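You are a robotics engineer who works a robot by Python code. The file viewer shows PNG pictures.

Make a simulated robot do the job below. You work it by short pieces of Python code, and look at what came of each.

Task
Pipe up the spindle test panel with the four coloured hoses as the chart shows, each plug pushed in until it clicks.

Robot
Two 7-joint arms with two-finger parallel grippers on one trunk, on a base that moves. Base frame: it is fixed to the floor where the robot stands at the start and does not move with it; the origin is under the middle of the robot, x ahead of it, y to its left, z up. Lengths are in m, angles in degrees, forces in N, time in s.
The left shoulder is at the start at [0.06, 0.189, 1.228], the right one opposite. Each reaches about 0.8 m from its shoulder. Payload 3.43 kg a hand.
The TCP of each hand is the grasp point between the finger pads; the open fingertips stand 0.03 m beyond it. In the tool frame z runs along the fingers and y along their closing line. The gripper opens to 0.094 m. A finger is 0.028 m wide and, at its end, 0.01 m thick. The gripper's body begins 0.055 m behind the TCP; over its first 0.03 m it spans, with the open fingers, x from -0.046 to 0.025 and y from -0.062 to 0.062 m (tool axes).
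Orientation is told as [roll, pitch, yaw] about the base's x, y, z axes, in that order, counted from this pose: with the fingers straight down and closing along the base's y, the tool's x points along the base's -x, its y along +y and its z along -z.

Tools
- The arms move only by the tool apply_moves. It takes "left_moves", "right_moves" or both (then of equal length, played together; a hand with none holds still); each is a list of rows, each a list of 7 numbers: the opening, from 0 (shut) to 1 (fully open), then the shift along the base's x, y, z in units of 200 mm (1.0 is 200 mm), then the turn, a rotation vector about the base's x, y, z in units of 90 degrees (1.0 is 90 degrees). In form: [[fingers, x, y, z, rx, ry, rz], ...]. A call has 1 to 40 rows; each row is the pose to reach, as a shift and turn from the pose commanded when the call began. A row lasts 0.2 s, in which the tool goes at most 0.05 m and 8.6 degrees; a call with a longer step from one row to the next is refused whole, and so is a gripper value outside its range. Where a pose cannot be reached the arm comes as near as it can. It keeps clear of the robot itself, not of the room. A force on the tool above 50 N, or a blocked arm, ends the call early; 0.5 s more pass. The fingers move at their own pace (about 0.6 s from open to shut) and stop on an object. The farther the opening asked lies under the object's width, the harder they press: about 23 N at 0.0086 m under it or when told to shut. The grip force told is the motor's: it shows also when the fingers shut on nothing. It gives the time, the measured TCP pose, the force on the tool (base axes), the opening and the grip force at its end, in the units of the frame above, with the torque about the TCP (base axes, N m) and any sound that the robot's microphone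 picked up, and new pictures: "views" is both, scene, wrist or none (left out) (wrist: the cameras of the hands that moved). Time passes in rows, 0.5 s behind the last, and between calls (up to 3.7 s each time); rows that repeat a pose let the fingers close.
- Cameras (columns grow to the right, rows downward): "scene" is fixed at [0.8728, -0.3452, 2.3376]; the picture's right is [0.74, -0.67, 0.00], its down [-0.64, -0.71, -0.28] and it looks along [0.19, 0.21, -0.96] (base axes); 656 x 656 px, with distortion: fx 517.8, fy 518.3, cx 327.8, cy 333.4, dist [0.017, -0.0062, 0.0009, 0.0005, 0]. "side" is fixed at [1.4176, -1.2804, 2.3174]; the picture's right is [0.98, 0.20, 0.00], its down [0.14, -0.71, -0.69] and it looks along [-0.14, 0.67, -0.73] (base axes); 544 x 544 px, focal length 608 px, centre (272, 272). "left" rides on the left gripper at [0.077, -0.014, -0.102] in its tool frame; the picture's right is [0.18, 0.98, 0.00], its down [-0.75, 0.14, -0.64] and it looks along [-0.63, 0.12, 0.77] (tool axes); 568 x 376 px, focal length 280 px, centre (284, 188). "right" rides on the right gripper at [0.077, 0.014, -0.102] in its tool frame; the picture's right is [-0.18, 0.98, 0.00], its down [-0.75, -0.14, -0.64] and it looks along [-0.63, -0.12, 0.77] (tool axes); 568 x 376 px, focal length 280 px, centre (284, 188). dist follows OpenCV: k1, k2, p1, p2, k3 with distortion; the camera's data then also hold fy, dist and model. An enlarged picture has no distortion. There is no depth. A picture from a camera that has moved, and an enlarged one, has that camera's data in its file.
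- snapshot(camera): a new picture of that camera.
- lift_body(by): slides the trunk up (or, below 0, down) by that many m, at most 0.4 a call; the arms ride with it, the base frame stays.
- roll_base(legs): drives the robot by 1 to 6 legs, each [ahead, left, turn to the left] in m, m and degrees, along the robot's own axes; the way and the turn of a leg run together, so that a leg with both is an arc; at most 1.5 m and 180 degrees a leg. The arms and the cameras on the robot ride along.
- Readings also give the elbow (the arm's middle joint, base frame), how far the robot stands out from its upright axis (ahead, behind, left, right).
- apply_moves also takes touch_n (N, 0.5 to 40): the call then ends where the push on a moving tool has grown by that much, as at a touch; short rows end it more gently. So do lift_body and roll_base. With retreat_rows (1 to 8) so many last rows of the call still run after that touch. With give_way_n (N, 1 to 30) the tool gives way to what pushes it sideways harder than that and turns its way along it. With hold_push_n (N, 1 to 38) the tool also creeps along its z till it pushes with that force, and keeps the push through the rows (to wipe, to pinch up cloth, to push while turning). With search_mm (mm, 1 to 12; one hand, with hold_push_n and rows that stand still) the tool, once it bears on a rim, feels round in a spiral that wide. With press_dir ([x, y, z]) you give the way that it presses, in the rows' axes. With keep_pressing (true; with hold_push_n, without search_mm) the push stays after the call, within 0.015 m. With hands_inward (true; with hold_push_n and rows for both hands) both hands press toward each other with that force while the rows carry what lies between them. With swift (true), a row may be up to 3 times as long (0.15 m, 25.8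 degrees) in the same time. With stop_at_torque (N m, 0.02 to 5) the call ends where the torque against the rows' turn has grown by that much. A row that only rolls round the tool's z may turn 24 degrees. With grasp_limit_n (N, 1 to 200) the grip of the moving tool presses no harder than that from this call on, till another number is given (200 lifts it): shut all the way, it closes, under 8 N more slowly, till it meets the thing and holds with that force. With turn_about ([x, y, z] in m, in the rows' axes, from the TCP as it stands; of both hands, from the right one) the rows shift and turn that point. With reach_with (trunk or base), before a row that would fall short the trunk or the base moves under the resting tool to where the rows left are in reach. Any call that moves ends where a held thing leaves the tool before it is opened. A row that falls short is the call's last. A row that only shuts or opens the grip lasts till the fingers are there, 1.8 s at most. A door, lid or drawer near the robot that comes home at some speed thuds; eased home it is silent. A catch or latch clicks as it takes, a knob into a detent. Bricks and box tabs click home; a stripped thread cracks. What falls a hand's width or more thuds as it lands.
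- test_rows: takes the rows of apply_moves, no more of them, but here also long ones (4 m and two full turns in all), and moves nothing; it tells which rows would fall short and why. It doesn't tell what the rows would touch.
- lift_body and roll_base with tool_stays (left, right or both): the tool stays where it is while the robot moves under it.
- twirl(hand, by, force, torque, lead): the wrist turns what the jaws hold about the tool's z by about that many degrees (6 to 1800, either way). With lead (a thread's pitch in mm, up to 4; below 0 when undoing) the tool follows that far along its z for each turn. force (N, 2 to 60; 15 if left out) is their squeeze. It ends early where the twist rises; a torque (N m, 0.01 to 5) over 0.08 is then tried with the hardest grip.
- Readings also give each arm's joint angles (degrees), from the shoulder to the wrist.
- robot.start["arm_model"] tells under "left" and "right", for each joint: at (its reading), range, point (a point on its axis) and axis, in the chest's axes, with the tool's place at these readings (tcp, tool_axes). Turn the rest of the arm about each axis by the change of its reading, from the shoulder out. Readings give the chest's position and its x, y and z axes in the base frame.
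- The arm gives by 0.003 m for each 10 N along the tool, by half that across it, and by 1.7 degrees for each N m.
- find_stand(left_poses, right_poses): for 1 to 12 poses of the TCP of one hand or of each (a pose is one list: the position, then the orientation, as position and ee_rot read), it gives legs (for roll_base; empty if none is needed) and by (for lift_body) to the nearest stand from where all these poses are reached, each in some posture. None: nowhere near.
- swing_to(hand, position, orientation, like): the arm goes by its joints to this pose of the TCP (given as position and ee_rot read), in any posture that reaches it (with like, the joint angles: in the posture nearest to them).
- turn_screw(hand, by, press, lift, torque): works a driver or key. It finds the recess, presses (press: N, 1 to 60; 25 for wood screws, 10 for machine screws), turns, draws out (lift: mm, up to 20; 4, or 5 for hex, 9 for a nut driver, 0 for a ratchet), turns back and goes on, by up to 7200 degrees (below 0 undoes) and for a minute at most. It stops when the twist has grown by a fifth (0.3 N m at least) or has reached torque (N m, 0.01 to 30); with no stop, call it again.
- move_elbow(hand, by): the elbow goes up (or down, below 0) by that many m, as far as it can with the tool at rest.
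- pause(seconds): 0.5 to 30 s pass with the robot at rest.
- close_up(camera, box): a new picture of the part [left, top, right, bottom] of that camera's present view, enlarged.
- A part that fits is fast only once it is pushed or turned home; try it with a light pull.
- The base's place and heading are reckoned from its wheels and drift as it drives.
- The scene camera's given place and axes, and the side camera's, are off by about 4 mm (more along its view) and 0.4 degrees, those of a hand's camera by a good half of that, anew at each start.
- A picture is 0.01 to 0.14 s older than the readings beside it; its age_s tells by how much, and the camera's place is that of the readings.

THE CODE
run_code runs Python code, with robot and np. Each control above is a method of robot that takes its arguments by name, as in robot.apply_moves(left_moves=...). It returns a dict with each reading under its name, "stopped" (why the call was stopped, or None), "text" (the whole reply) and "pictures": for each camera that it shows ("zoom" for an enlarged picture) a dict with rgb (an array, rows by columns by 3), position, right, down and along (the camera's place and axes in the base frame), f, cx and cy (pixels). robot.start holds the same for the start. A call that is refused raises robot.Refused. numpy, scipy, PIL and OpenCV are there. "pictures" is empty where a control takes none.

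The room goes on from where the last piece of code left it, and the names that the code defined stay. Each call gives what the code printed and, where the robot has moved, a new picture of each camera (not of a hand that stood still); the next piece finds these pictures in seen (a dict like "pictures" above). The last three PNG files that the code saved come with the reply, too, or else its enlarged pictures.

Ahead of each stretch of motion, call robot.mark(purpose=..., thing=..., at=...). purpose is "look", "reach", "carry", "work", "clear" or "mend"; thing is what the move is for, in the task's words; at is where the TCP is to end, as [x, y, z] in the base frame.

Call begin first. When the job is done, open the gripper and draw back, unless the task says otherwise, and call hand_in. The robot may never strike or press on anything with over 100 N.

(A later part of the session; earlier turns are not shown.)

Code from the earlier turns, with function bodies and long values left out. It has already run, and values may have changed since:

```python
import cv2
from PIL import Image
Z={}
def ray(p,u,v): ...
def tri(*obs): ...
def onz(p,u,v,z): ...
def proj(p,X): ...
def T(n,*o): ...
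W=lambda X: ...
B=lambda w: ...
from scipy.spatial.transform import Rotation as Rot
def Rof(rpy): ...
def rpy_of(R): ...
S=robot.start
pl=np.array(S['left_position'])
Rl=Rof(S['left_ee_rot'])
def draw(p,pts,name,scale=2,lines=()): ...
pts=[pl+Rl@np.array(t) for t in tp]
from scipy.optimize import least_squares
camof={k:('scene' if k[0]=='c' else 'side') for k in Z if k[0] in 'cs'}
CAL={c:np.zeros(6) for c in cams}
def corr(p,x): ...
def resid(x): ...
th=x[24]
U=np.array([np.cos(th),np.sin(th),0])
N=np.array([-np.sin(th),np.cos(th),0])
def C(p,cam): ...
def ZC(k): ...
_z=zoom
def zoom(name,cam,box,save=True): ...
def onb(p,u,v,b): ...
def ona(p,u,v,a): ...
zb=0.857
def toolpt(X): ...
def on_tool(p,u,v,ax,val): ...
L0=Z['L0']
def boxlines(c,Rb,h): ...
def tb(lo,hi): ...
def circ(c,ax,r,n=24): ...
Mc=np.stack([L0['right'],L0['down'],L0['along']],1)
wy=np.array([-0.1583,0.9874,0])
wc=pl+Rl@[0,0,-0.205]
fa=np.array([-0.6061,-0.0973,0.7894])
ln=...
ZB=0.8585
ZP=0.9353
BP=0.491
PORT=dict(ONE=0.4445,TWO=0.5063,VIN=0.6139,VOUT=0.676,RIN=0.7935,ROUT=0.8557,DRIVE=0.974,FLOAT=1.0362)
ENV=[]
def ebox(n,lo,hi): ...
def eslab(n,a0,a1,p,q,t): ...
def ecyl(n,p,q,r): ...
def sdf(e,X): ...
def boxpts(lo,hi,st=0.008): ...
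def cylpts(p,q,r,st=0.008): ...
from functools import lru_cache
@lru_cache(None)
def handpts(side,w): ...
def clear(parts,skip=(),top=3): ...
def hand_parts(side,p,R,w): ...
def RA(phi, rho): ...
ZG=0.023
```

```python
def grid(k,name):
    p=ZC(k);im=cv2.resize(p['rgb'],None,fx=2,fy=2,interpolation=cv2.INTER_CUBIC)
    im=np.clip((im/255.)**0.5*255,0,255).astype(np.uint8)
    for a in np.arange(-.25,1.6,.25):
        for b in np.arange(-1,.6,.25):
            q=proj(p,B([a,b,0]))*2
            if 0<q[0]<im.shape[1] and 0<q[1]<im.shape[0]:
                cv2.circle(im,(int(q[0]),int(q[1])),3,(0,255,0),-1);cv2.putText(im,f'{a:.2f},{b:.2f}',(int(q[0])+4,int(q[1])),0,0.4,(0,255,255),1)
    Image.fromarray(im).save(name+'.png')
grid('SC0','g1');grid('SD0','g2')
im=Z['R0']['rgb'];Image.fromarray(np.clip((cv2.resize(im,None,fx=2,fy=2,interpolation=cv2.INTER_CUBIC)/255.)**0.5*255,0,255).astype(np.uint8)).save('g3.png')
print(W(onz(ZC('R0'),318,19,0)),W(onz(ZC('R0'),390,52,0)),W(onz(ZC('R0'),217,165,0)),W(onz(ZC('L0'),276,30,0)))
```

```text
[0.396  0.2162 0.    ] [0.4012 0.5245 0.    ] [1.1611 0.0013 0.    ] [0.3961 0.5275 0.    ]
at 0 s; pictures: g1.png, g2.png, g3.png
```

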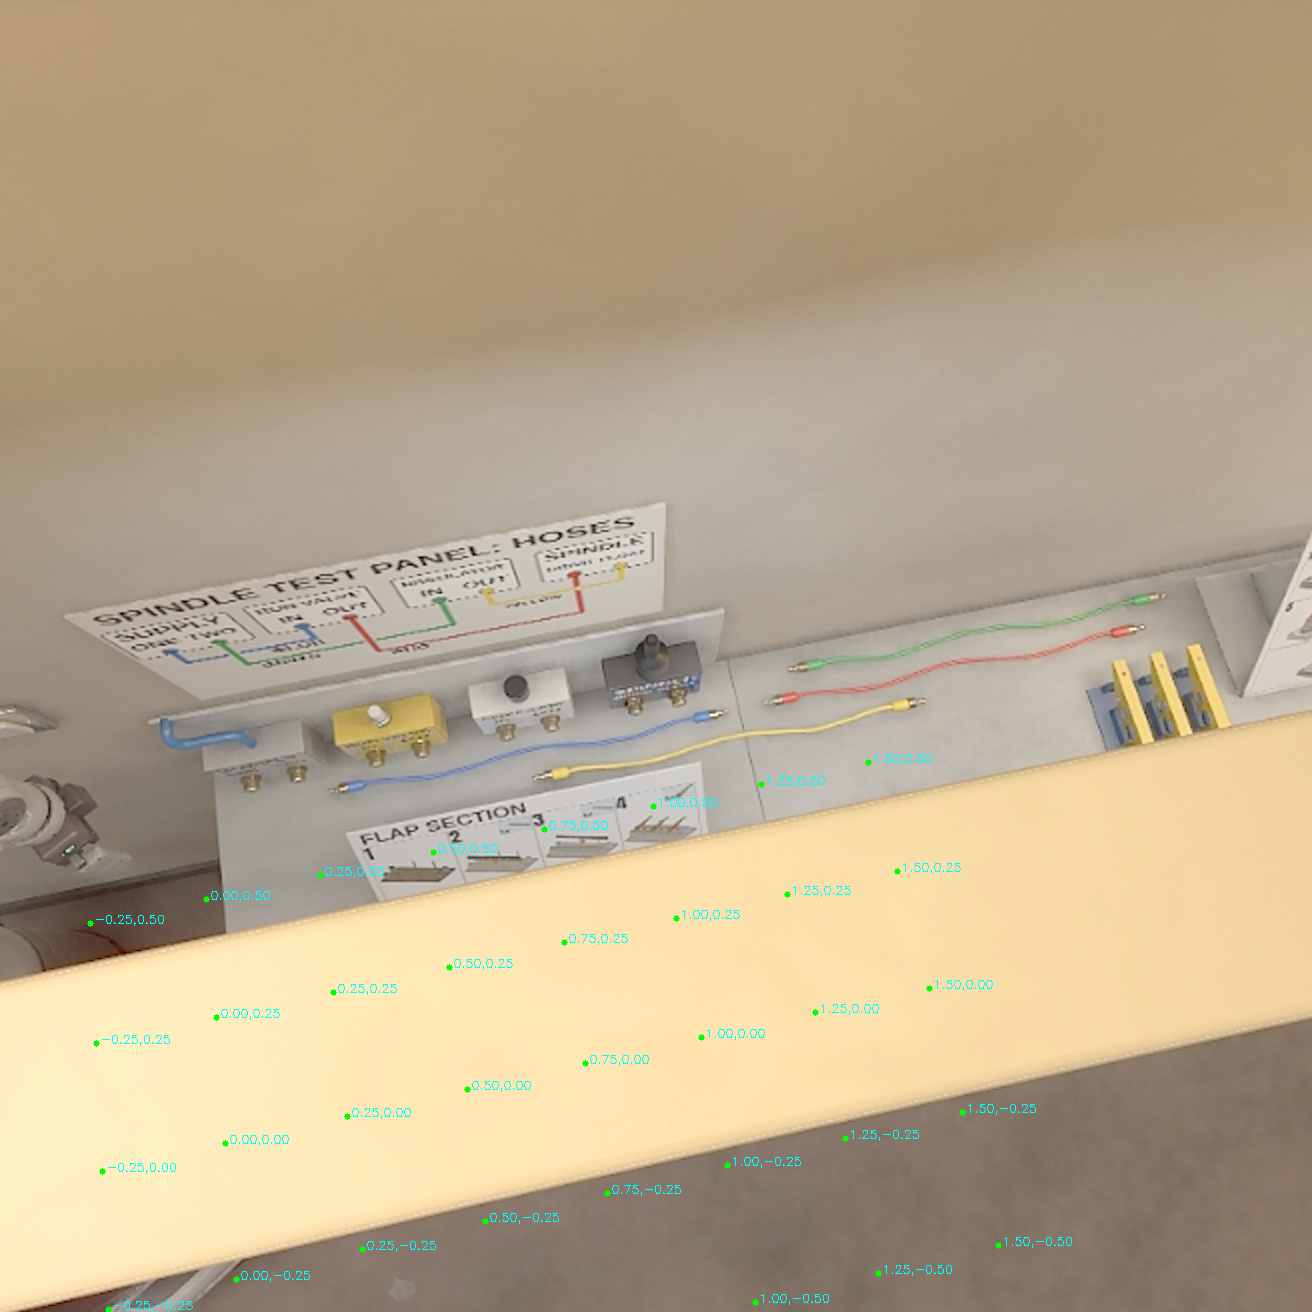

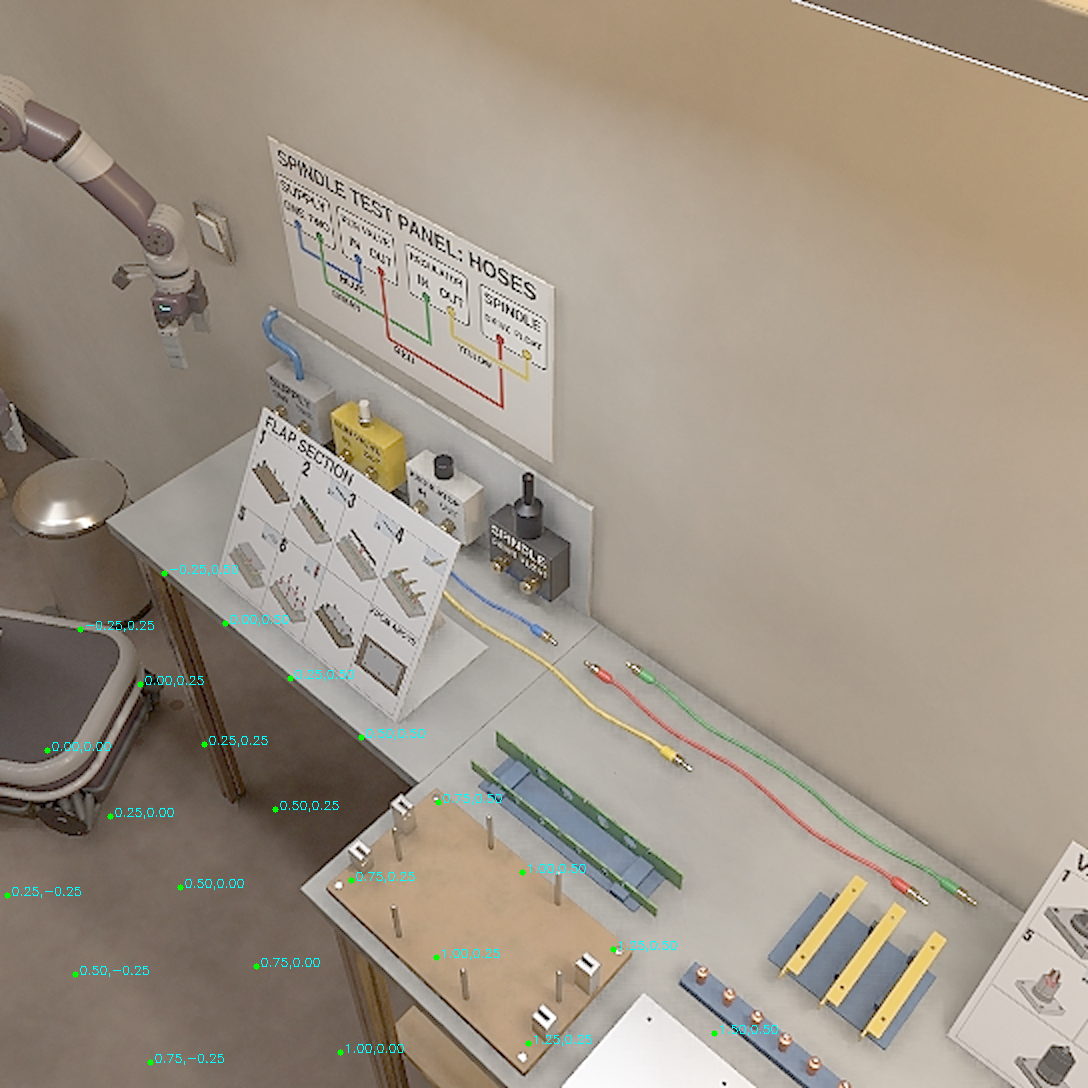

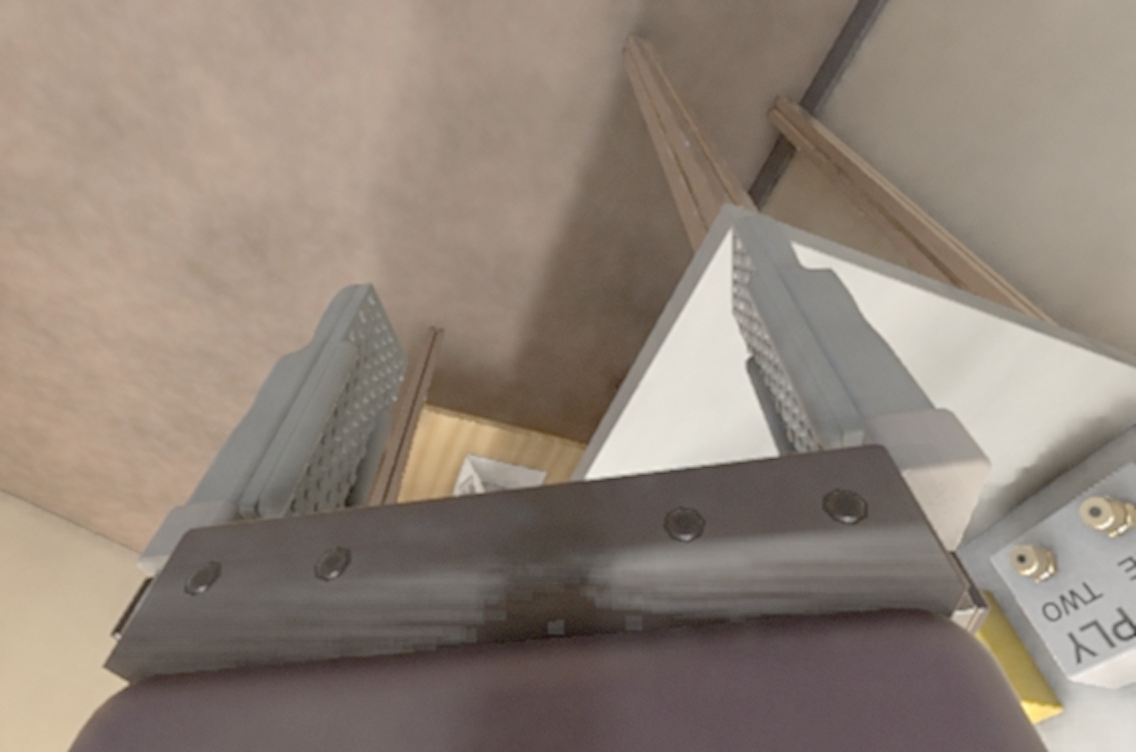

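```python
AM=S['arm_model']
def fk(side,q):
    m=AM[side];R=np.eye(3);t=np.zeros(3);pts=[];axs=[]
    for i in range(7):
        p=np.array(m['point'][i]);ax=np.array(m['axis'][i]);ax=ax/np.linalg.norm(ax)
        pts.append(R@p+t);axs.append(R@ax)
        Ri=Rot.from_rotvec(ax*np.radians(q[i]-m['at'][i])).as_matrix()
        t=R@(p-Ri@p)+t;R=R@Ri
    return R@np.array(m['tcp'])+t,R@np.array(m['tool_axes']).T,np.array(pts),np.array(axs)
def chestW(a,b,z,hd=0):  # chest pose in wall frame
    return np.array([a,b,z]),Rot.from_euler('z',90+hd,degrees=True).as_matrix()
def ik(side,ch,p,R,j3=17,q0=None,wj=0.0003):
    c,Rc=ch;pt=Rc.T@(p-c);Rt=Rc.T@R;rg=np.array(AM[side]['range'])
    if q0 is None:
        q0=np.array(AM[side]['at'],float);q0[0]=0;q0[6]=0
        yaw=np.degrees(np.arctan2(-Rt[1,0],-Rt[0,0]));q0[6]=yaw
    q0=np.clip(q0,rg[:,0]+1.01,rg[:,1]-1.01)
    def f(q):
        t,Rr,_,_=fk(side,q)
        return np.r_[(t-pt)*100,Rot.from_matrix(Rr@Rt.T).as_rotvec()*20,(q[2]-j3)*wj]
    s=least_squares(f,q0,bounds=(rg[:,0]+1,rg[:,1]-1),x_scale=10,max_nfev=60)
    return s.x,np.linalg.norm(s.fun[:6])/100
def arm_parts(side,ch,q):
    c,Rc=ch;t,R,pts,axs=fk(side,q);pts=c+pts@Rc.T;axs=axs@Rc.T
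    w=pts[5];fa=pts[4]-w;fa/=np.linalg.norm(fa)
    return dict(wrist=cylpts(w-.034*axs[5],w+.034*axs[5],.031),fore=cylpts(w,w+.26*fa,.034,.012)),np.degrees(np.arcsin(fa[2]))
def Rz(d):return Rot.from_euler('z',d,degrees=True).as_matrix()
def RP(dirn,phi,rho=0): # pick frame: plug tip points along angle dirn (deg from +a)
    return Rz(dirn-90)@RA(phi,rho)
cases=[('left','blueL',[.560,.458,.8665],RP(180,0),.08),('left','ONE',[.4445,.473,ZP],RA(0,0),.016),
('left','blueR',[.55,.45,.8665],RP(0,4),.04),('left','VIN',[.614,.473,ZP],RA(4,-8),.016),
('right','yeL',[.847,.4455,.8665],RP(180,4.5,-2),.028),('right','ROUT',[.8557,.473,ZP],RA(4.5,8),.016),
('right','yeR',[1.33,.44,.8665],RP(0,0),.04),('right','FLOAT',[1.036,.473,ZP],RA(0,15),.016),
('right','redL',[1.195,.487,.8665],RP(180,4.5),.035),('right','VOUT',[.676,.473,ZP],RA(4.5,8),.016),
('right','redR',[1.22,.47,.8665],RP(0,3),.04),('right','DRIVE',[.974,.473,ZP],RA(3,-15),.016),
('right','grL',[1.242,.513,.8665],RP(180,4.5),.056),('right','RIN',[.7935,.473,ZP],RA(4.5,-8),.016),
('right','grR',[1.28,.49,.8665],RP(0,-3),.04),('right','TWO',[.5063,.473,ZP],RA(-3,20),.016)]
for st in[(0.79,0.0,1.35,0),(0.79,0.03,1.33,0)]:
    ch=chestW(*st);print(st)
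    for side,n,g,R,w in cases:
        p=np.array(g)-R@[0,0,ZG];q,e=ik(side,ch,p,R)
        ap,gam=arm_parts(side,ch,q)
        print(n,np.round(q),round(e,4),round(gam),clear(ap,top=1),clear(hand_parts(side,p,R,w),skip=(('fing','bench'),('fing','bench2')),top=2))
# lamp height
p=ZC('SC0');o=p['position'];n1=np.cross(ray(p,5,490)[1],ray(p,650,358)[1])
for u,v in[(410,3),(540,48)]:
    o2,d=ray(ZC('SD0'),u,v);print('lamp',W(o2+d*((o-o2)@n1)/(d@n1)))
```

```text
(0.79, 0.0, 1.35, 0)
blueL [ 6. 75. 17. 76.  0. 12. 84.] 0.0 78 [(52.8, 'fore', 'sign')] [(6.0, 'fing', 'blk_sup'), (6.0, 'fing', 'blk_val')]
ONE [ 21.  66.  17.  74.  -0.  23. -21.] 0.0 67 [(58.3, 'fore', 'chart')] [(4.0, 'fing', 'port_ONE'), (7.0, 'box', 'pipe2')]
blueR [  5.  75.  17.  78. -22.  11. -74.] 0.0 80 [(44.2, 'fore', 'sign')] [(14.8, 'body', 'hex_TWO'), (15.5, 'body', 'port_TWO')]
VIN [  3.  66.  17.  78.  18.  25. -20.] 0.0 70 [(33.4, 'wrist', 'chart')] [(3.5, 'fing', 'port_VIN'), (9.7, 'body', 'blk_val')]
yeL [-22.  76.  17.  74. -20.  14. -49.] 0.0 76 [(19.4, 'fore', 'sign')] [(2.5, 'body', 'port_ROUT'), (4.7, 'fing', 'plate')]
ROUT [-12.  67.  17.  74.  20.  27.  -6.] 0.0 68 [(37.6, 'wrist', 'chart')] [(3.4, 'fing', 'port_ROUT'), (9.0, 'body', 'blk_reg')]
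yeR [  46.   99.  -12.   61. -163.  -29. -151.] 0.0341 57 [] []
FLOAT [ 16.  66.  17.  77.  32.  28. -46.] 0.0 70 [(58.0, 'fore', 'chart')] [(4.0, 'fing', 'port_FLOAT'), (10.7, 'box', 'blk_spi')]
redL [  25.   85.   11.   56.   -9.   27. -107.] 0.0 62 [(39.8, 'wrist', 'wall')] [(33.0, 'body', 'wall'), (42.0, 'flange', 'wall')]
VOUT [-32.  76.  17.  47.  14.  40.  21.] 0.0 50 [(31.2, 'wrist', 'chart')] [(3.4, 'fing', 'port_VOUT'), (9.0, 'body', 'blk_val')]
redR [  34.   95.  -12.   71. -163.  -26. -139.] 0.0199 64 [(85.5, 'fore', 'wall')] [(50.0, 'body', 'wall'), (61.0, 'fing', 'wall')]
DRIVE [ -9.  66.  17.  77. -31.  29.  37.] 0.0 70 [(32.8, 'wrist', 'chart')] [(3.6, 'fing', 'port_DRIVE'), (8.3, 'box', 'blk_spi')]
grL [  28.   94.   13.   28.   -6.   43. -114.] 0.0 45 [(11.1, 'wrist', 'wall')] [(7.0, 'body', 'wall'), (10.0, 'fing', 'wall')]
RIN [-27.  72.  17.  59.  -8.  40.  33.] 0.0 58 [(27.7, 'wrist', 'chart')] [(3.4, 'fing', 'port_RIN'), (9.1, 'body', 'blk_reg')]
grR [  38.   98.  -12.   62. -163.  -26. -143.] 0.0398 58 [] [(30.0, 'body', 'wall'), (39.1, 'flange', 'wall')]
TWO [-44. 110. -12.  20.  16.  47.  36.] 0.0039 27 [(35.5, 'fore', 'sign')] [(3.7, 'fing', 'port_TWO'), (12.1, 'box', 'blk_sup')]
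(0.79, 0.03, 1.33, 0)
blueL [ 6. 70. 17. 87.  0.  6. 84.] 0.0 84 [(56.5, 'fore', 'sign')] [(6.0, 'fing', 'blk_sup'), (6.0, 'fing', 'blk_val')]
ONE [ 22.  60.  17.  85.  -0.  18. -22.] 0.0 72 [(57.4, 'fore', 'chart')] [(4.0, 'fing', 'port_ONE'), (7.0, 'box', 'pipe2')]
blueR [  6.  70.  17.  89. -46.   5. -49.] 0.0 86 [(47.7, 'fore', 'sign')] [(14.8, 'body', 'hex_TWO'), (15.5, 'body', 'port_TWO')]
VIN [  3.  60.  17.  89.  23.  20. -25.] 0.0 75 [(31.7, 'wrist', 'chart')] [(3.5, 'fing', 'port_VIN'), (9.7, 'body', 'blk_val')]
yeL [-23.  70.  17.  85. -33.   9. -34.] 0.0 82 [(21.1, 'wrist', 'sign')] [(2.5, 'body', 'port_ROUT'), (4.7, 'fing', 'plate')]
ROUT [-13.  61.  17.  85.  25.  21. -11.] 0.0 73 [(35.4, 'wrist', 'chart')] [(3.4, 'fing', 'port_ROUT'), (9.0, 'body', 'blk_reg')]
yeR [  48.   93.  -12.   72. -163.  -25. -153.] 0.0287 62 [] []
FLOAT [ 17.  61.  17.  88.  38.  24. -53.] 0.0 76 [(57.1, 'fore', 'chart')] [(4.0, 'fing', 'port_FLOAT'), (10.7, 'box', 'blk_spi')]
redL [  26.   75.   17.   66.  -12.   21. -106.] 0.0 68 [(40.3, 'wrist', 'wall')] [(33.0, 'body', 'wall'), (42.0, 'flange', 'wall')]
VOUT [-34.  68.  17.  61.  17.  34.  20.] 0.0 57 [(31.6, 'wrist', 'chart')] [(3.4, 'fing', 'port_VOUT'), (9.0, 'body', 'blk_val')]
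redR [  35.   89.  -12.   83. -163.  -21. -141.] 0.0146 70 [(78.9, 'fore', 'wall')] [(50.0, 'body', 'wall'), (61.0, 'fing', 'wall')]
DRIVE [ -9.  61.  17.  88. -37.  24.  44.] 0.0 76 [(32.2, 'wrist', 'chart')] [(3.6, 'fing', 'port_DRIVE'), (8.3, 'box', 'blk_spi')]
grL [  30.   83.   11.   52.   -8.   31. -113.] 0.0 57 [(11.3, 'wrist', 'wall')] [(7.0, 'body', 'wall'), (10.0, 'fing', 'wall')]
RIN [-28.  65.  17.  72.  -9.  35.  36.] 0.0 63 [(27.2, 'wrist', 'chart')] [(3.4, 'fing', 'port_RIN'), (9.1, 'body', 'blk_reg')]
grR [  39.   92.  -12.   74. -163.  -21. -145.] 0.0336 64 [(81.1, 'fore', 'wall')] [(30.0, 'body', 'wall'), (39.1, 'flange', 'wall')]
TWO [-47.  83.  17.  27.  19.  37.  34.] 0.0 38 [(46.9, 'fore', 'sign')] [(3.7, 'fing', 'port_TWO'), (12.1, 'box', 'blk_sup')]
lamp [1.5536 0.1818 2.0511]
lamp [1.6961 0.1814 2.0501]
at 0 s; pictures: none, as the robot has not moved
```

```python
def show(r,sides=('left','right')):
    print('t',r.get('time_s'),'stopped',r['stopped'])
    for s in sides:
        if s+'_position' in r:
            print(s,'W',W(r[s+'_position']),'rot',r[s+'_ee_rot'],'F',W(r[s+'_ft_force']).round(1),'T',r[s+'_ft_torque'],'open',r[s+'_opening'],r[s+'_finger_force'],'q',r[s+'_joint angles'])
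    for k in('robot x, y, heading','chest position','stands out'):
        if k in r:print(k,r[k],end='; ')
    print()
    for l in r['text'].split('\n'):
        if not any(l.startswith(x) for x in('left_','right_','time_s','trunk travel','robot x','stands out','chest ')):print('  >',l)
hd=90+np.degrees(th);turn=hd-0.4
tgt=B([0.79,-0.25,0]);D=Rz(-0.4)@(tgt-np.array([0.0025,0.0012,0]))
t=np.radians(turn);leg=Rz(-turn/2)@D*(t/2)/np.sin(t/2);print(leg,turn)
robot.mark(purpose='reach',thing='blue hose plug',at=B([0.56,0.46,0.89]).tolist())
r=robot.lift_body(by=0.12);show(r)
r=robot.roll_base(legs=[[float(leg[0]),float(leg[1]),float(turn)]]);show(r)
x,y,h=r['robot x, y, heading'];print(W([x,y,0]),h-hd)
```

```text
[ 0.1759 -0.8474  0.    ] 58.947851774994966
t 2.0 stopped None
left W [0.2784 0.4621 1.1621] rot [-0.1, 0.1, 0.0] F [ 0.5 -0.4 -0.5] T [-0.02, 0.0, -0.02] open 0.094 0.1 q [9.1, 31.1, 18.0, 93.1, 0.0, 37.8, -9.1]
right W [0.3449 0.062  1.1898] rot [0.0, 0.2, 0.0] F [0.4 0.3 0.5] T [-0.02, 0.02, 0.0] open 0.0942 0.0 q [-13.9, 11.0, 15.8, 129.2, 0.0, 24.0, 13.9]
robot x, y, heading [0.0025, 0.0012, 0.4]; chest position [0.0016, 0.001, 1.3475]; stands out [0.523, 0.23, 0.317, 0.268]; 
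t 7.0 stopped None
left W [0.5329 0.2268 1.1626] rot [0.0, 0.1, 59.1] F [ 0.7 -0.2 -0.6] T [0.0, 0.04, -0.02] open 0.094 0.1 q [9.1, 31.0, 18.0, 93.2, 0.0, 37.8, -9.2]
right W [0.9116 0.0806 1.1914] rot [0.1, 0.2, 59.2] F [-0.1 -0.1  1. ] T [-0.01, 0.0, -0.02] open 0.0942 0.0 q [-13.9, 11.0, 15.7, 129.2, -0.1, 24.2, 14.0]
robot x, y, heading [0.5473, -0.6121, 59.0]; chest position [0.5513, -0.6108, 1.348]; stands out [0.522, 0.253, 0.317, 0.268]; 
  > cut short: leg 1
[ 0.7829 -0.2475  0.    ] -0.34785177499496456
at 7 s; pictures: scene, right, left, side
```

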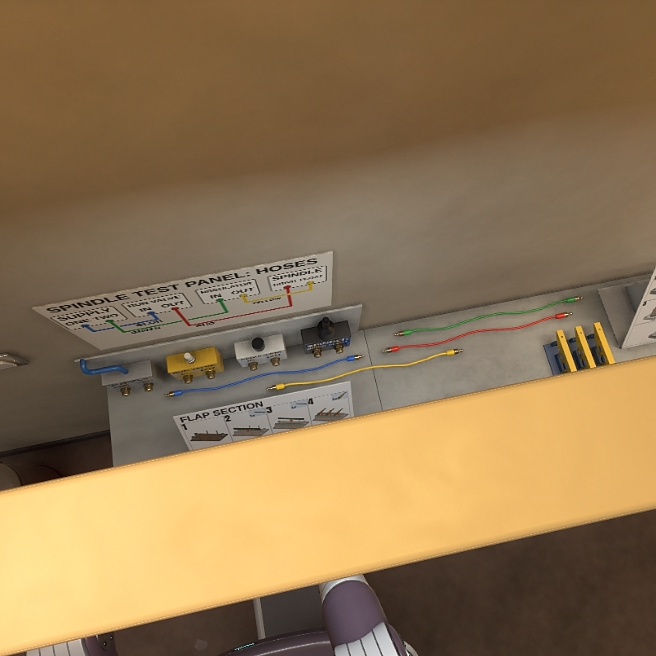

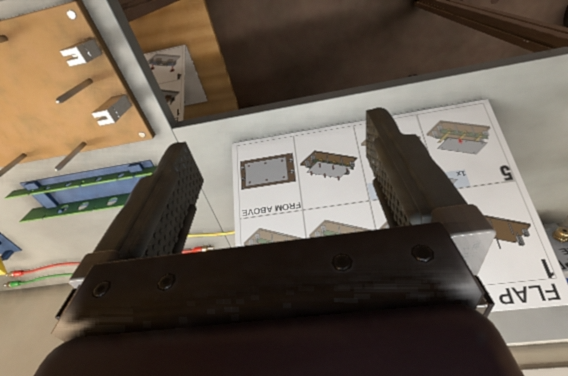

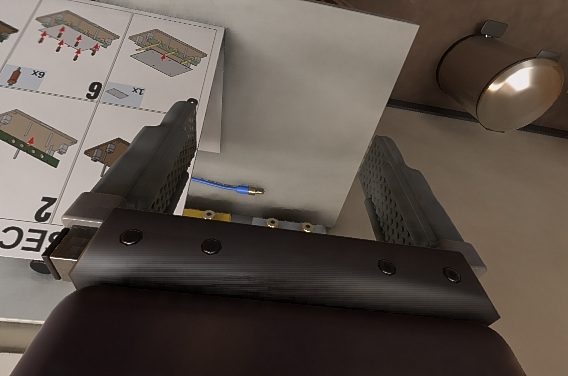

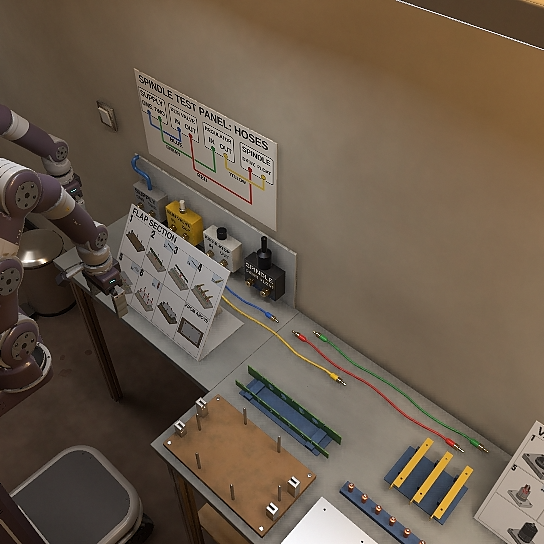

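```python
print(r['text'])
Z['L1']=seen['left'];Z['R1']=seen['right'];camof.update(L1='left',R1='right');rd1=r
zoom('l1a','left',[180,150,330,249]);zoom('s11','side',[30,130,180,330]);zoom('r1a','right',[150,80,300,179])
```

```text
time_s: 7.0
left_position: [0.5741, -0.0766, 1.1626]
left_ee_rot: [0.0, 0.1, 59.1]
left_ft_force: [0.5, -0.5, -0.6]
left_ft_torque: [0.0, 0.04, -0.02]
left_opening: 0.094
left_finger_force: 0.1
left_joint angles: [9.1, 31.0, 18.0, 93.2, 0.0, 37.8, -9.2]
left_elbow: [0.502, -0.2562, 1.563]
right_position: [0.8253, -0.3954, 1.1914]
right_ee_rot: [0.1, 0.2, 59.2]
right_ft_force: [-0.1, 0.0, 1.0]
right_ft_torque: [-0.01, 0.0, -0.02]
right_opening: 0.0942
right_finger_force: 0.0
right_joint angles: [-13.9, 11.0, 15.7, 129.2, -0.1, 24.2, 14.0]
right_elbow: [0.781, -0.5345, 1.6299]
trunk travel left (down, up): [-0.92, 0.07]
robot x, y, heading: [0.5473, -0.6121, 59.0]
stands out: [0.522, 0.253, 0.317, 0.268]
chest position: [0.5513, -0.6108, 1.348]
chest axes: [[0.5128, 0.8585, -0.0018], [-0.8585, 0.5128, -0.0001], [0.0009, 0.0016, 1.0]]
cut short: leg 1
at 7 s; pictures: l1a.png, s11.png, r1a.png
```

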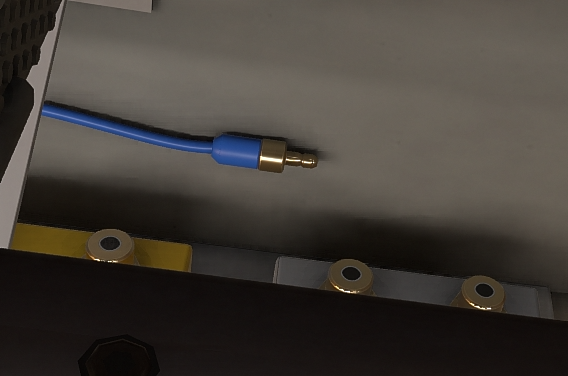

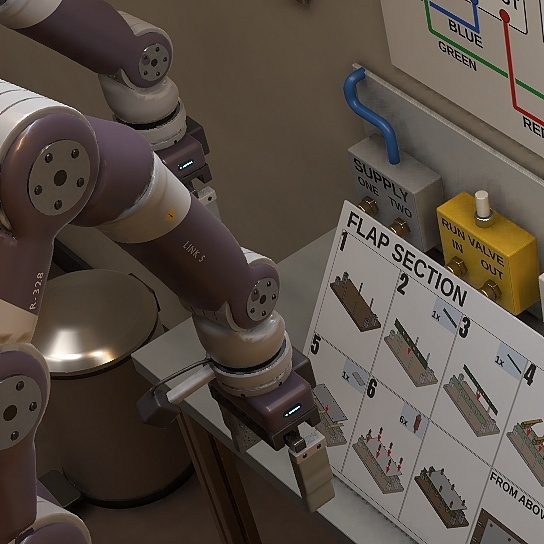

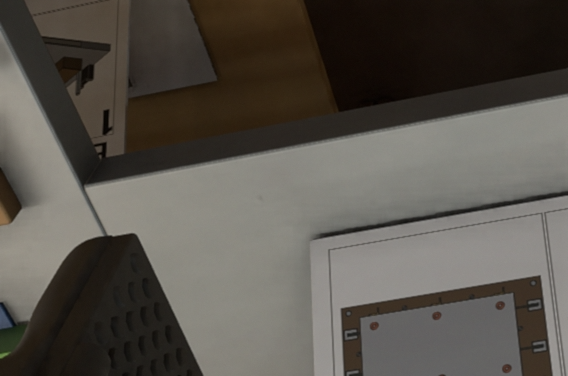

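```python
for n,k,u,v,z,ref in[('VIN','l1a',110,243,ZP,(.6139,.491)),('TWO','l1a',350,273,ZP,(.5063,.491)),('ONE','l1a',484,290,ZP,(.4445,.491)),('tip','l1a',319,161,.8665,(.5253,.486)),('back','l1a',212,148,.8665,(.5783,.486)),
 ('benchfl','L1',420,26,ZB,(.364,.178)),('inner','r1a',84,185,ZB,(1.124,.178)),('sign_br','r1a',311,240,ZB+.003,(1.028,.227)),('sign_bl','R1',488,99,ZB+.003,(.607,.227)),('plate','l1a',152,12,ZB+.003,(.607,.416))]:
    X=W(onz(ZC(k),u,v,z));print(n,X,X[:2]-ref)
for z in (1.0,1.1,1.2): print('chest front',z,W(onz(ZC('SC0'),290,632,z+.3)))
print('base',W(onz(ZC('SD0'),140,500,.25)),W(onz(ZC('SD0'),80,447,.25)),W(onz(ZC('SD0'),150,530,.075)))
```

```text
VIN [0.6098 0.4972 0.9353] [-0.0041  0.0062]
TWO [0.5037 0.497  0.9353] [-0.0026  0.006 ]
ONE [0.4419 0.4971 0.9353] [-0.0026  0.0061]
tip [0.522  0.4932 0.8665] [-0.0033  0.0072]
back [0.5746 0.4943 0.8665] [-0.0037  0.0083]
benchfl [0.3647 0.1877 0.8585] [0.0007 0.0097]
inner [1.122  0.1955 0.8585] [-0.002   0.0175]
sign_br [1.0286 0.2404 0.8615] [0.0006 0.0134]
sign_bl [0.6053 0.2379 0.8615] [-0.0017  0.0109]
plate [0.6071 0.4238 0.8615] [0.0001 0.0078]
chest front 1.0 [ 0.8156 -0.0754  1.3   ]
chest front 1.1 [ 0.8267 -0.0532  1.4   ]
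chest front 1.2 [ 0.8377 -0.031   1.5   ]
base [ 0.9488 -0.0521  0.25  ] [ 0.6302 -0.0736  0.25  ] [ 0.9837 -0.0706  0.075 ]
at 7 s; pictures: none, as the robot has not moved
```

```python
robot.mark(purpose='reach',thing='blue hose plug',at=B([0.56,0.46,0.89]).tolist())
r=robot.roll_base(legs=[[0.275,-0.002,0.6]]);show(r)
x,y,h=r['robot x, y, heading'];print(W([x,y,0]),h-hd)
```

```text
t 9.8 stopped None
left W [0.5282 0.5026 1.1634] rot [0.0, 0.1, 59.6] F [-0.5  0.7 -0.4] T [0.0, 0.02, 0.01] open 0.094 0.1 q [9.2, 30.9, 18.1, 93.4, 0.0, 37.7, -9.2]
right W [0.907  0.3582 1.1908] rot [0.0, 0.1, 59.5] F [-0.2 -0.5 -0.1] T [0.03, 0.0, 0.03] open 0.0942 0.0 q [-13.9, 10.8, 15.7, 129.3, -0.1, 24.1, 14.0]
robot x, y, heading [0.6921, -0.3732, 59.5]; chest position [0.6923, -0.3715, 1.3473]; stands out [0.521, 0.252, 0.318, 0.268]; 
[0.7857 0.0318 0.    ] 0.15214822500503544
at 10 s; pictures: scene, right, left, side
```

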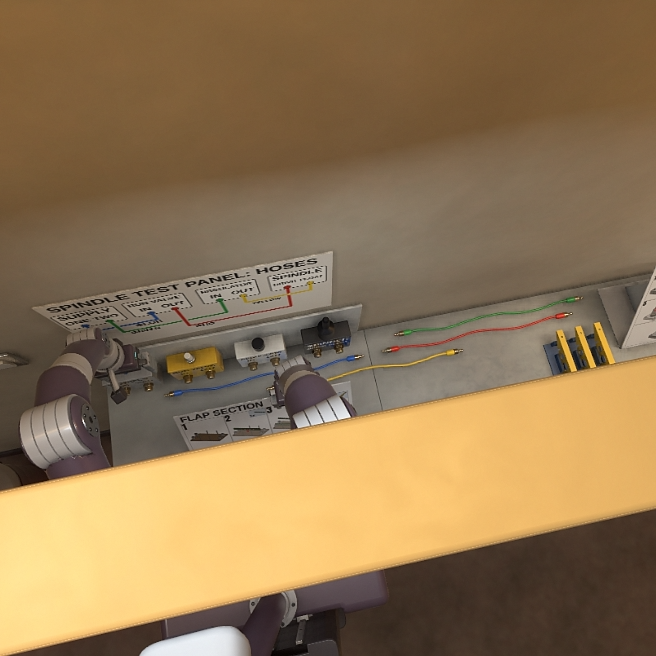

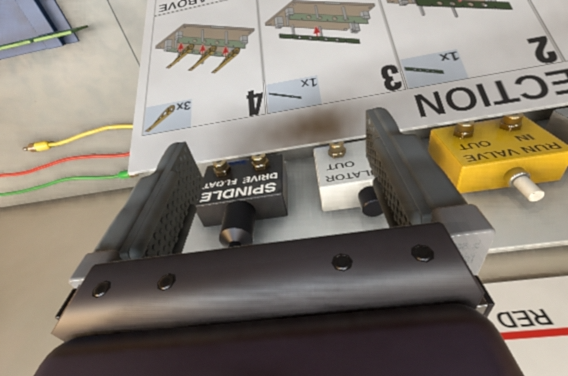

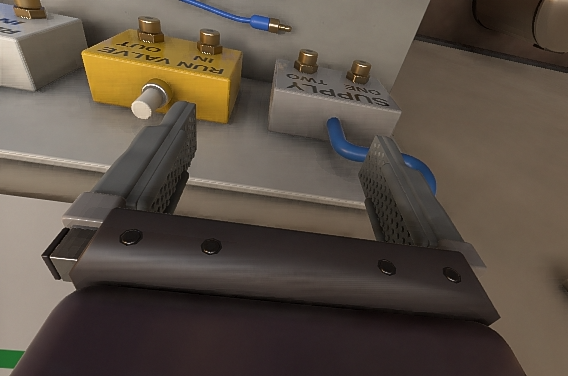

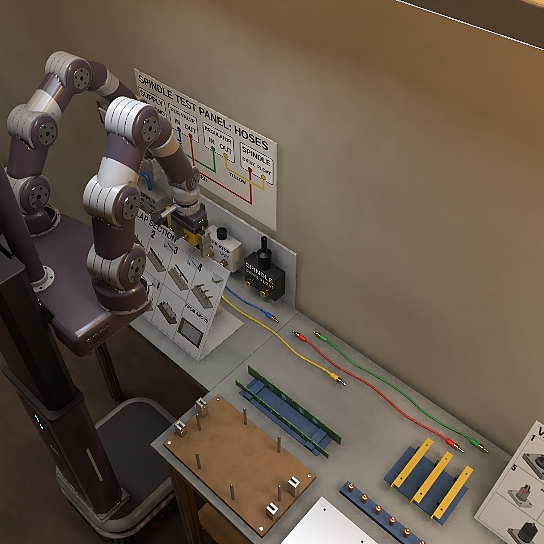

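```python
Z['L2']=seen['left'];Z['R2']=seen['right'];camof.update(L2='left',R2='right');rd2=r
def zoomb(name,cam,box,sc=2,g=0.75):
    p=zoom(name,cam,box,False)
    im=cv2.resize(p['rgb'],None,fx=sc,fy=sc,interpolation=cv2.INTER_CUBIC)
    Image.fromarray(np.clip((im/255.)**g*255,0,255).astype(np.uint8)).save(name+'.png');return p
zoomb('l2a','left',[240,10,420,129]);zoomb('l2b','left',[70,5,250,124]);zoomb('r2a','right',[180,135,360,254])
```

```text
at 10 s; pictures: l2a.png, l2b.png, r2a.png
```

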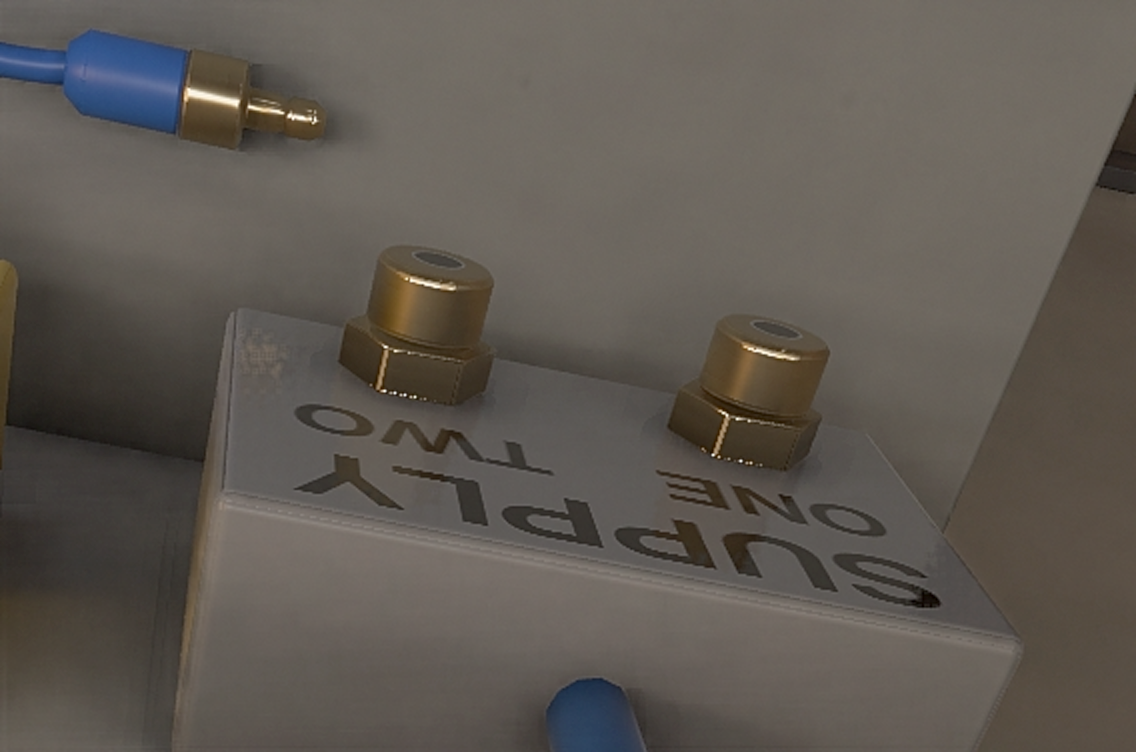

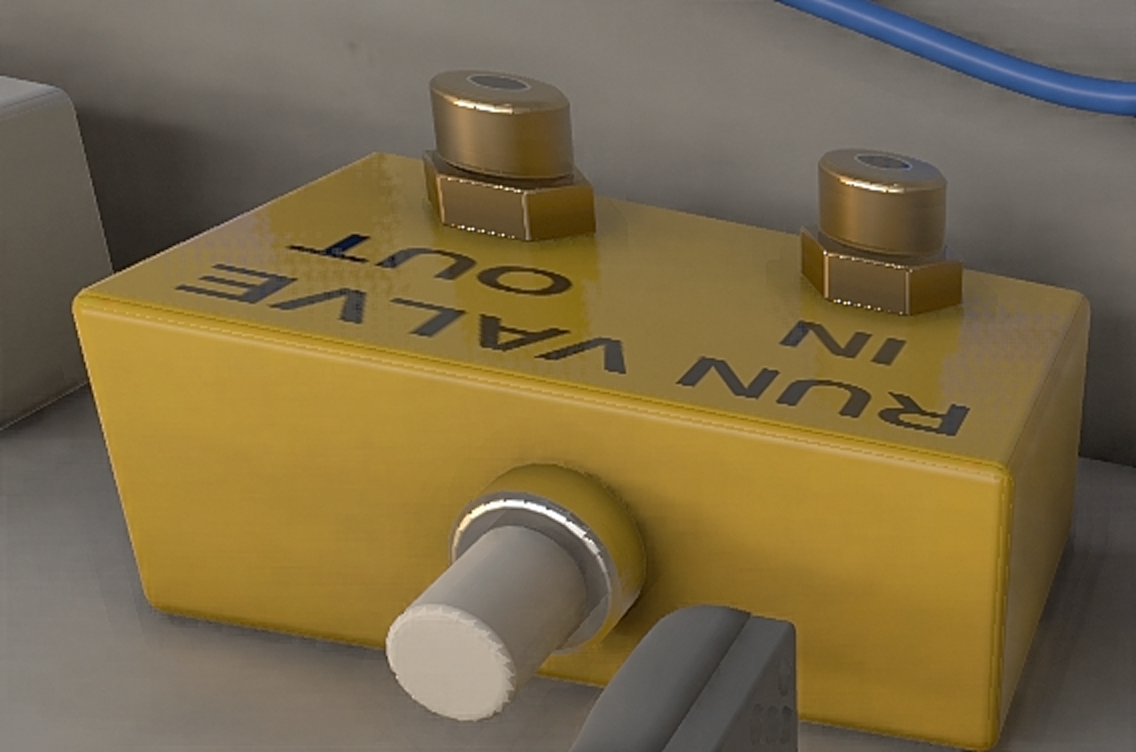

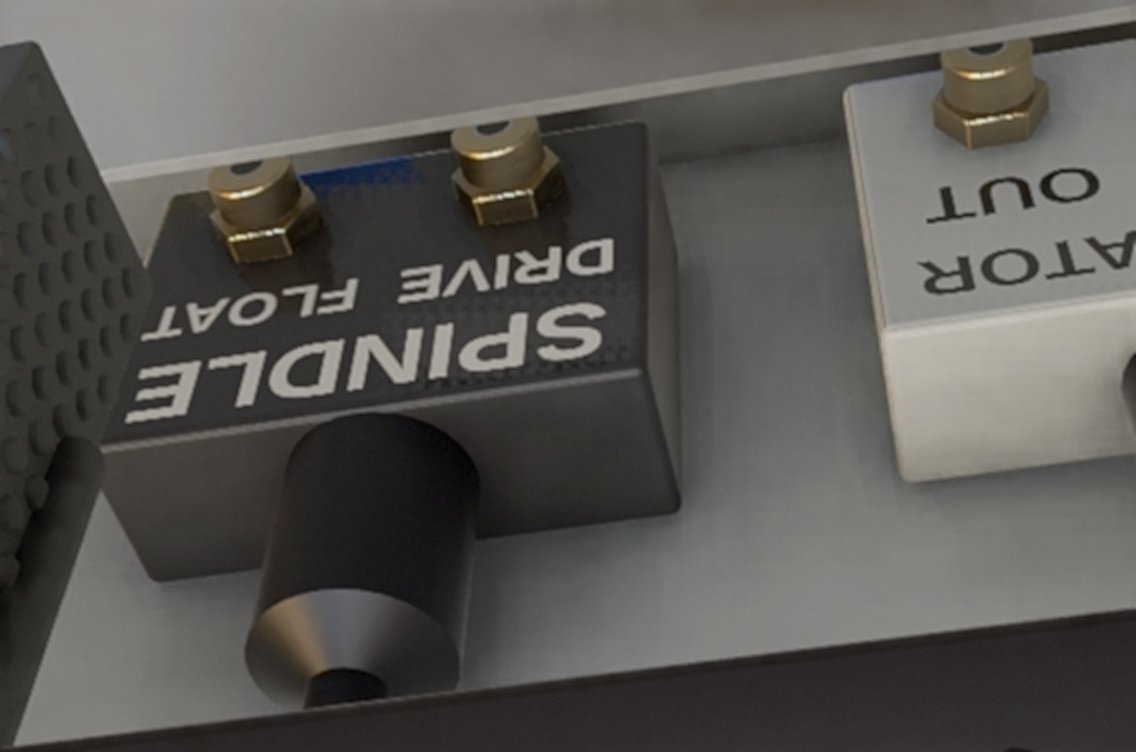

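```python
zoomb('r2b','right',[400,100,568,211]);zoomb('r2c','right',[0,110,150,209]);zoomb('s12','side',[150,170,240,260])
```

```text
at 10 s; pictures: r2b.png, r2c.png, s12.png
```

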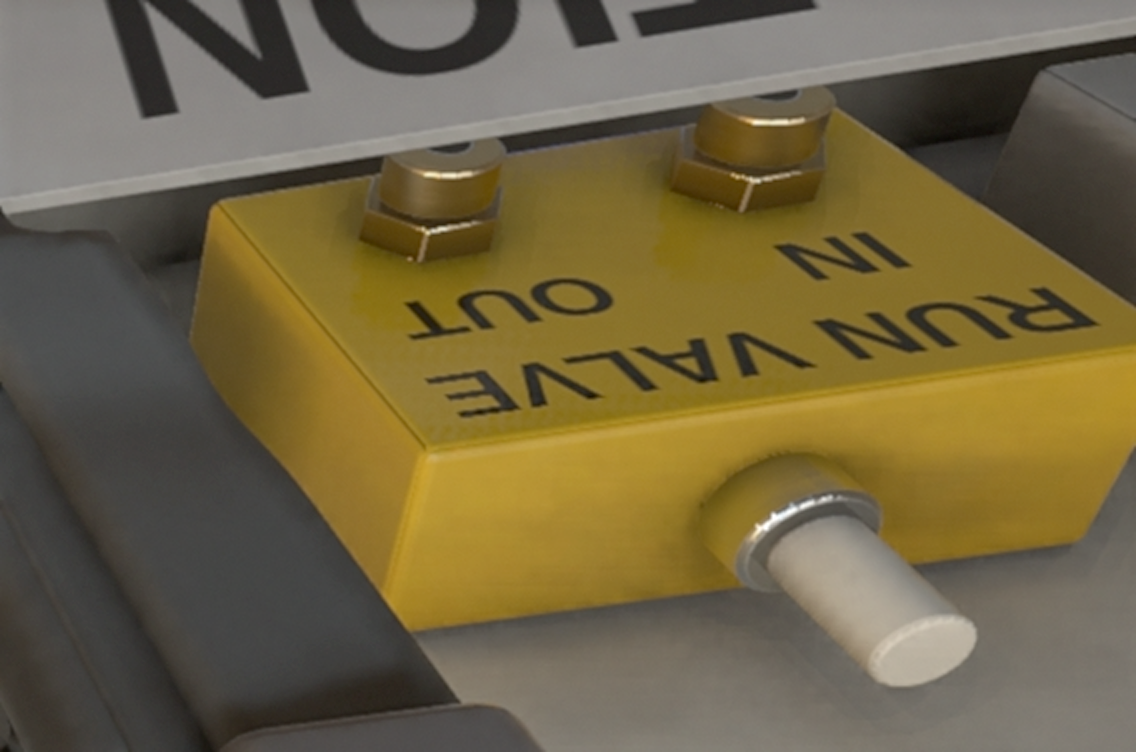

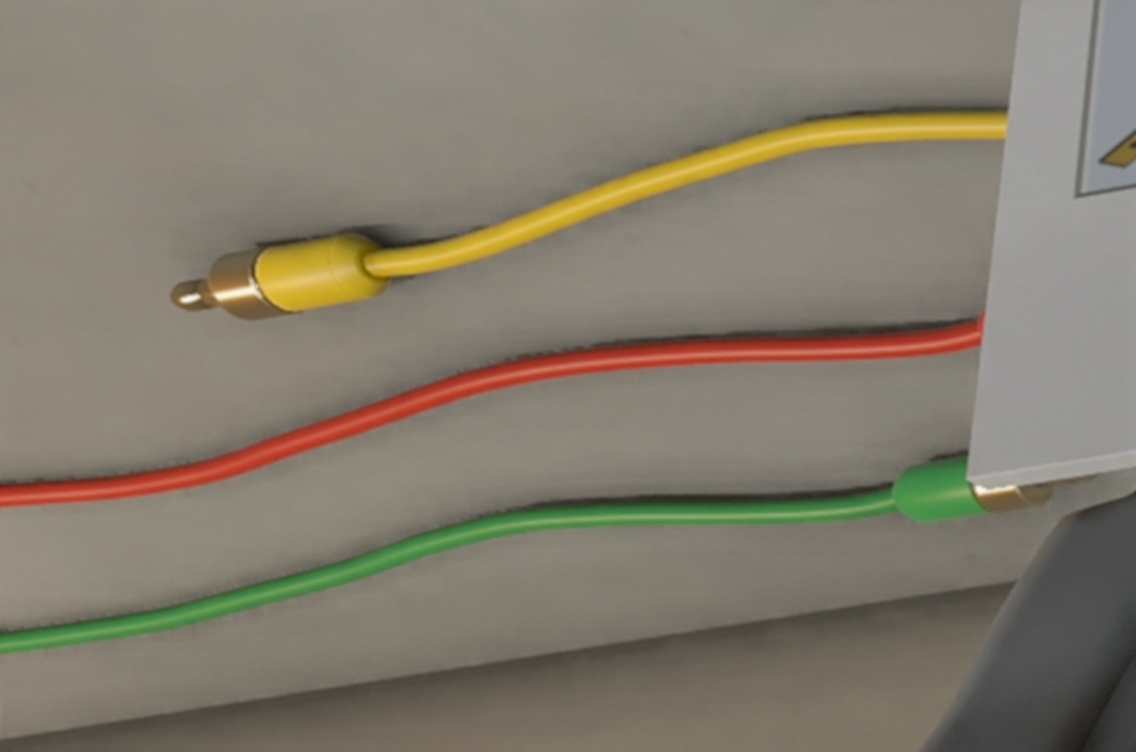

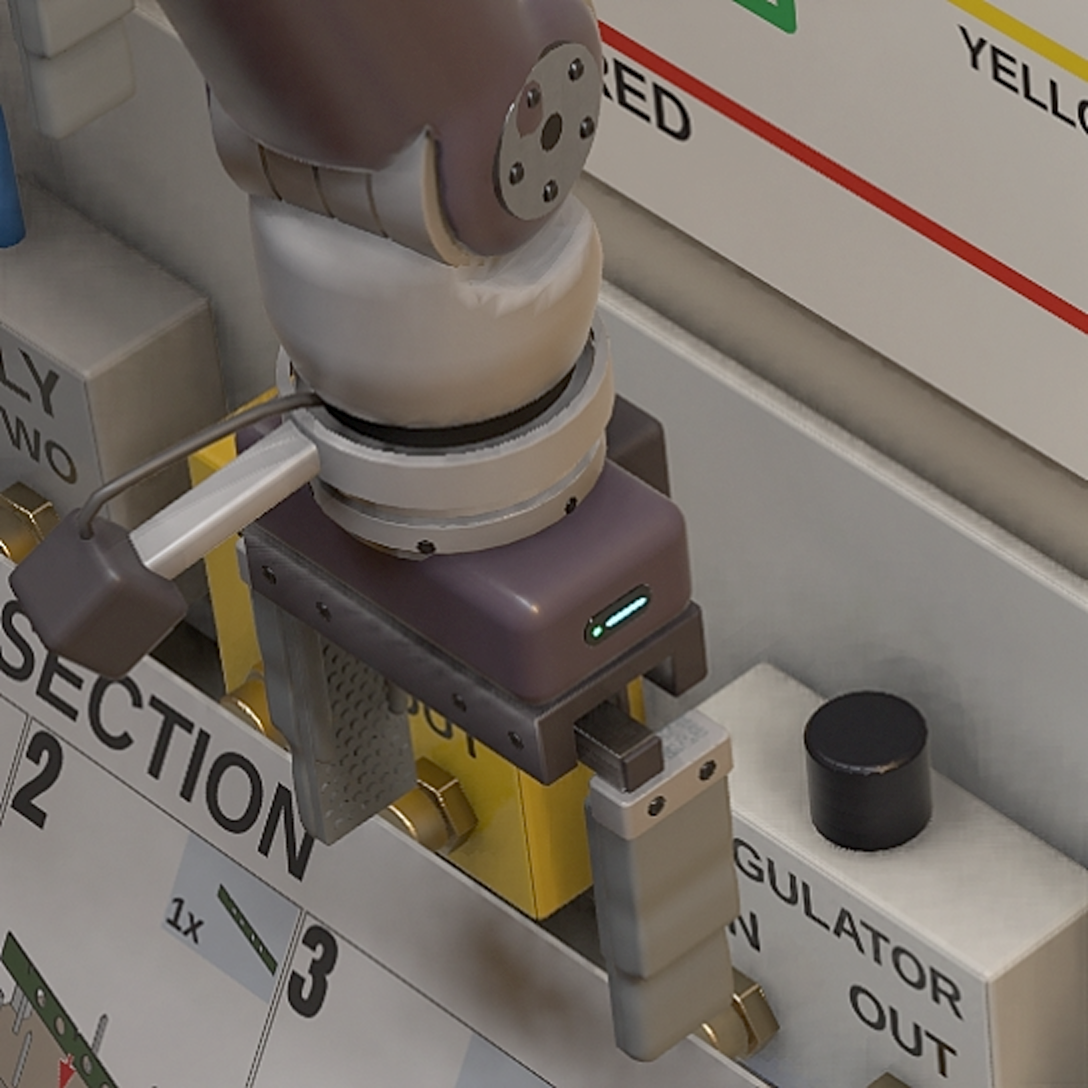

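```python
zoomb('l2c','left',[60,80,500,371],g=0.5);zoomb('r2d','right',[50,80,490,371],g=0.5)
```

```text
at 10 s; pictures: l2c.png, r2d.png
```

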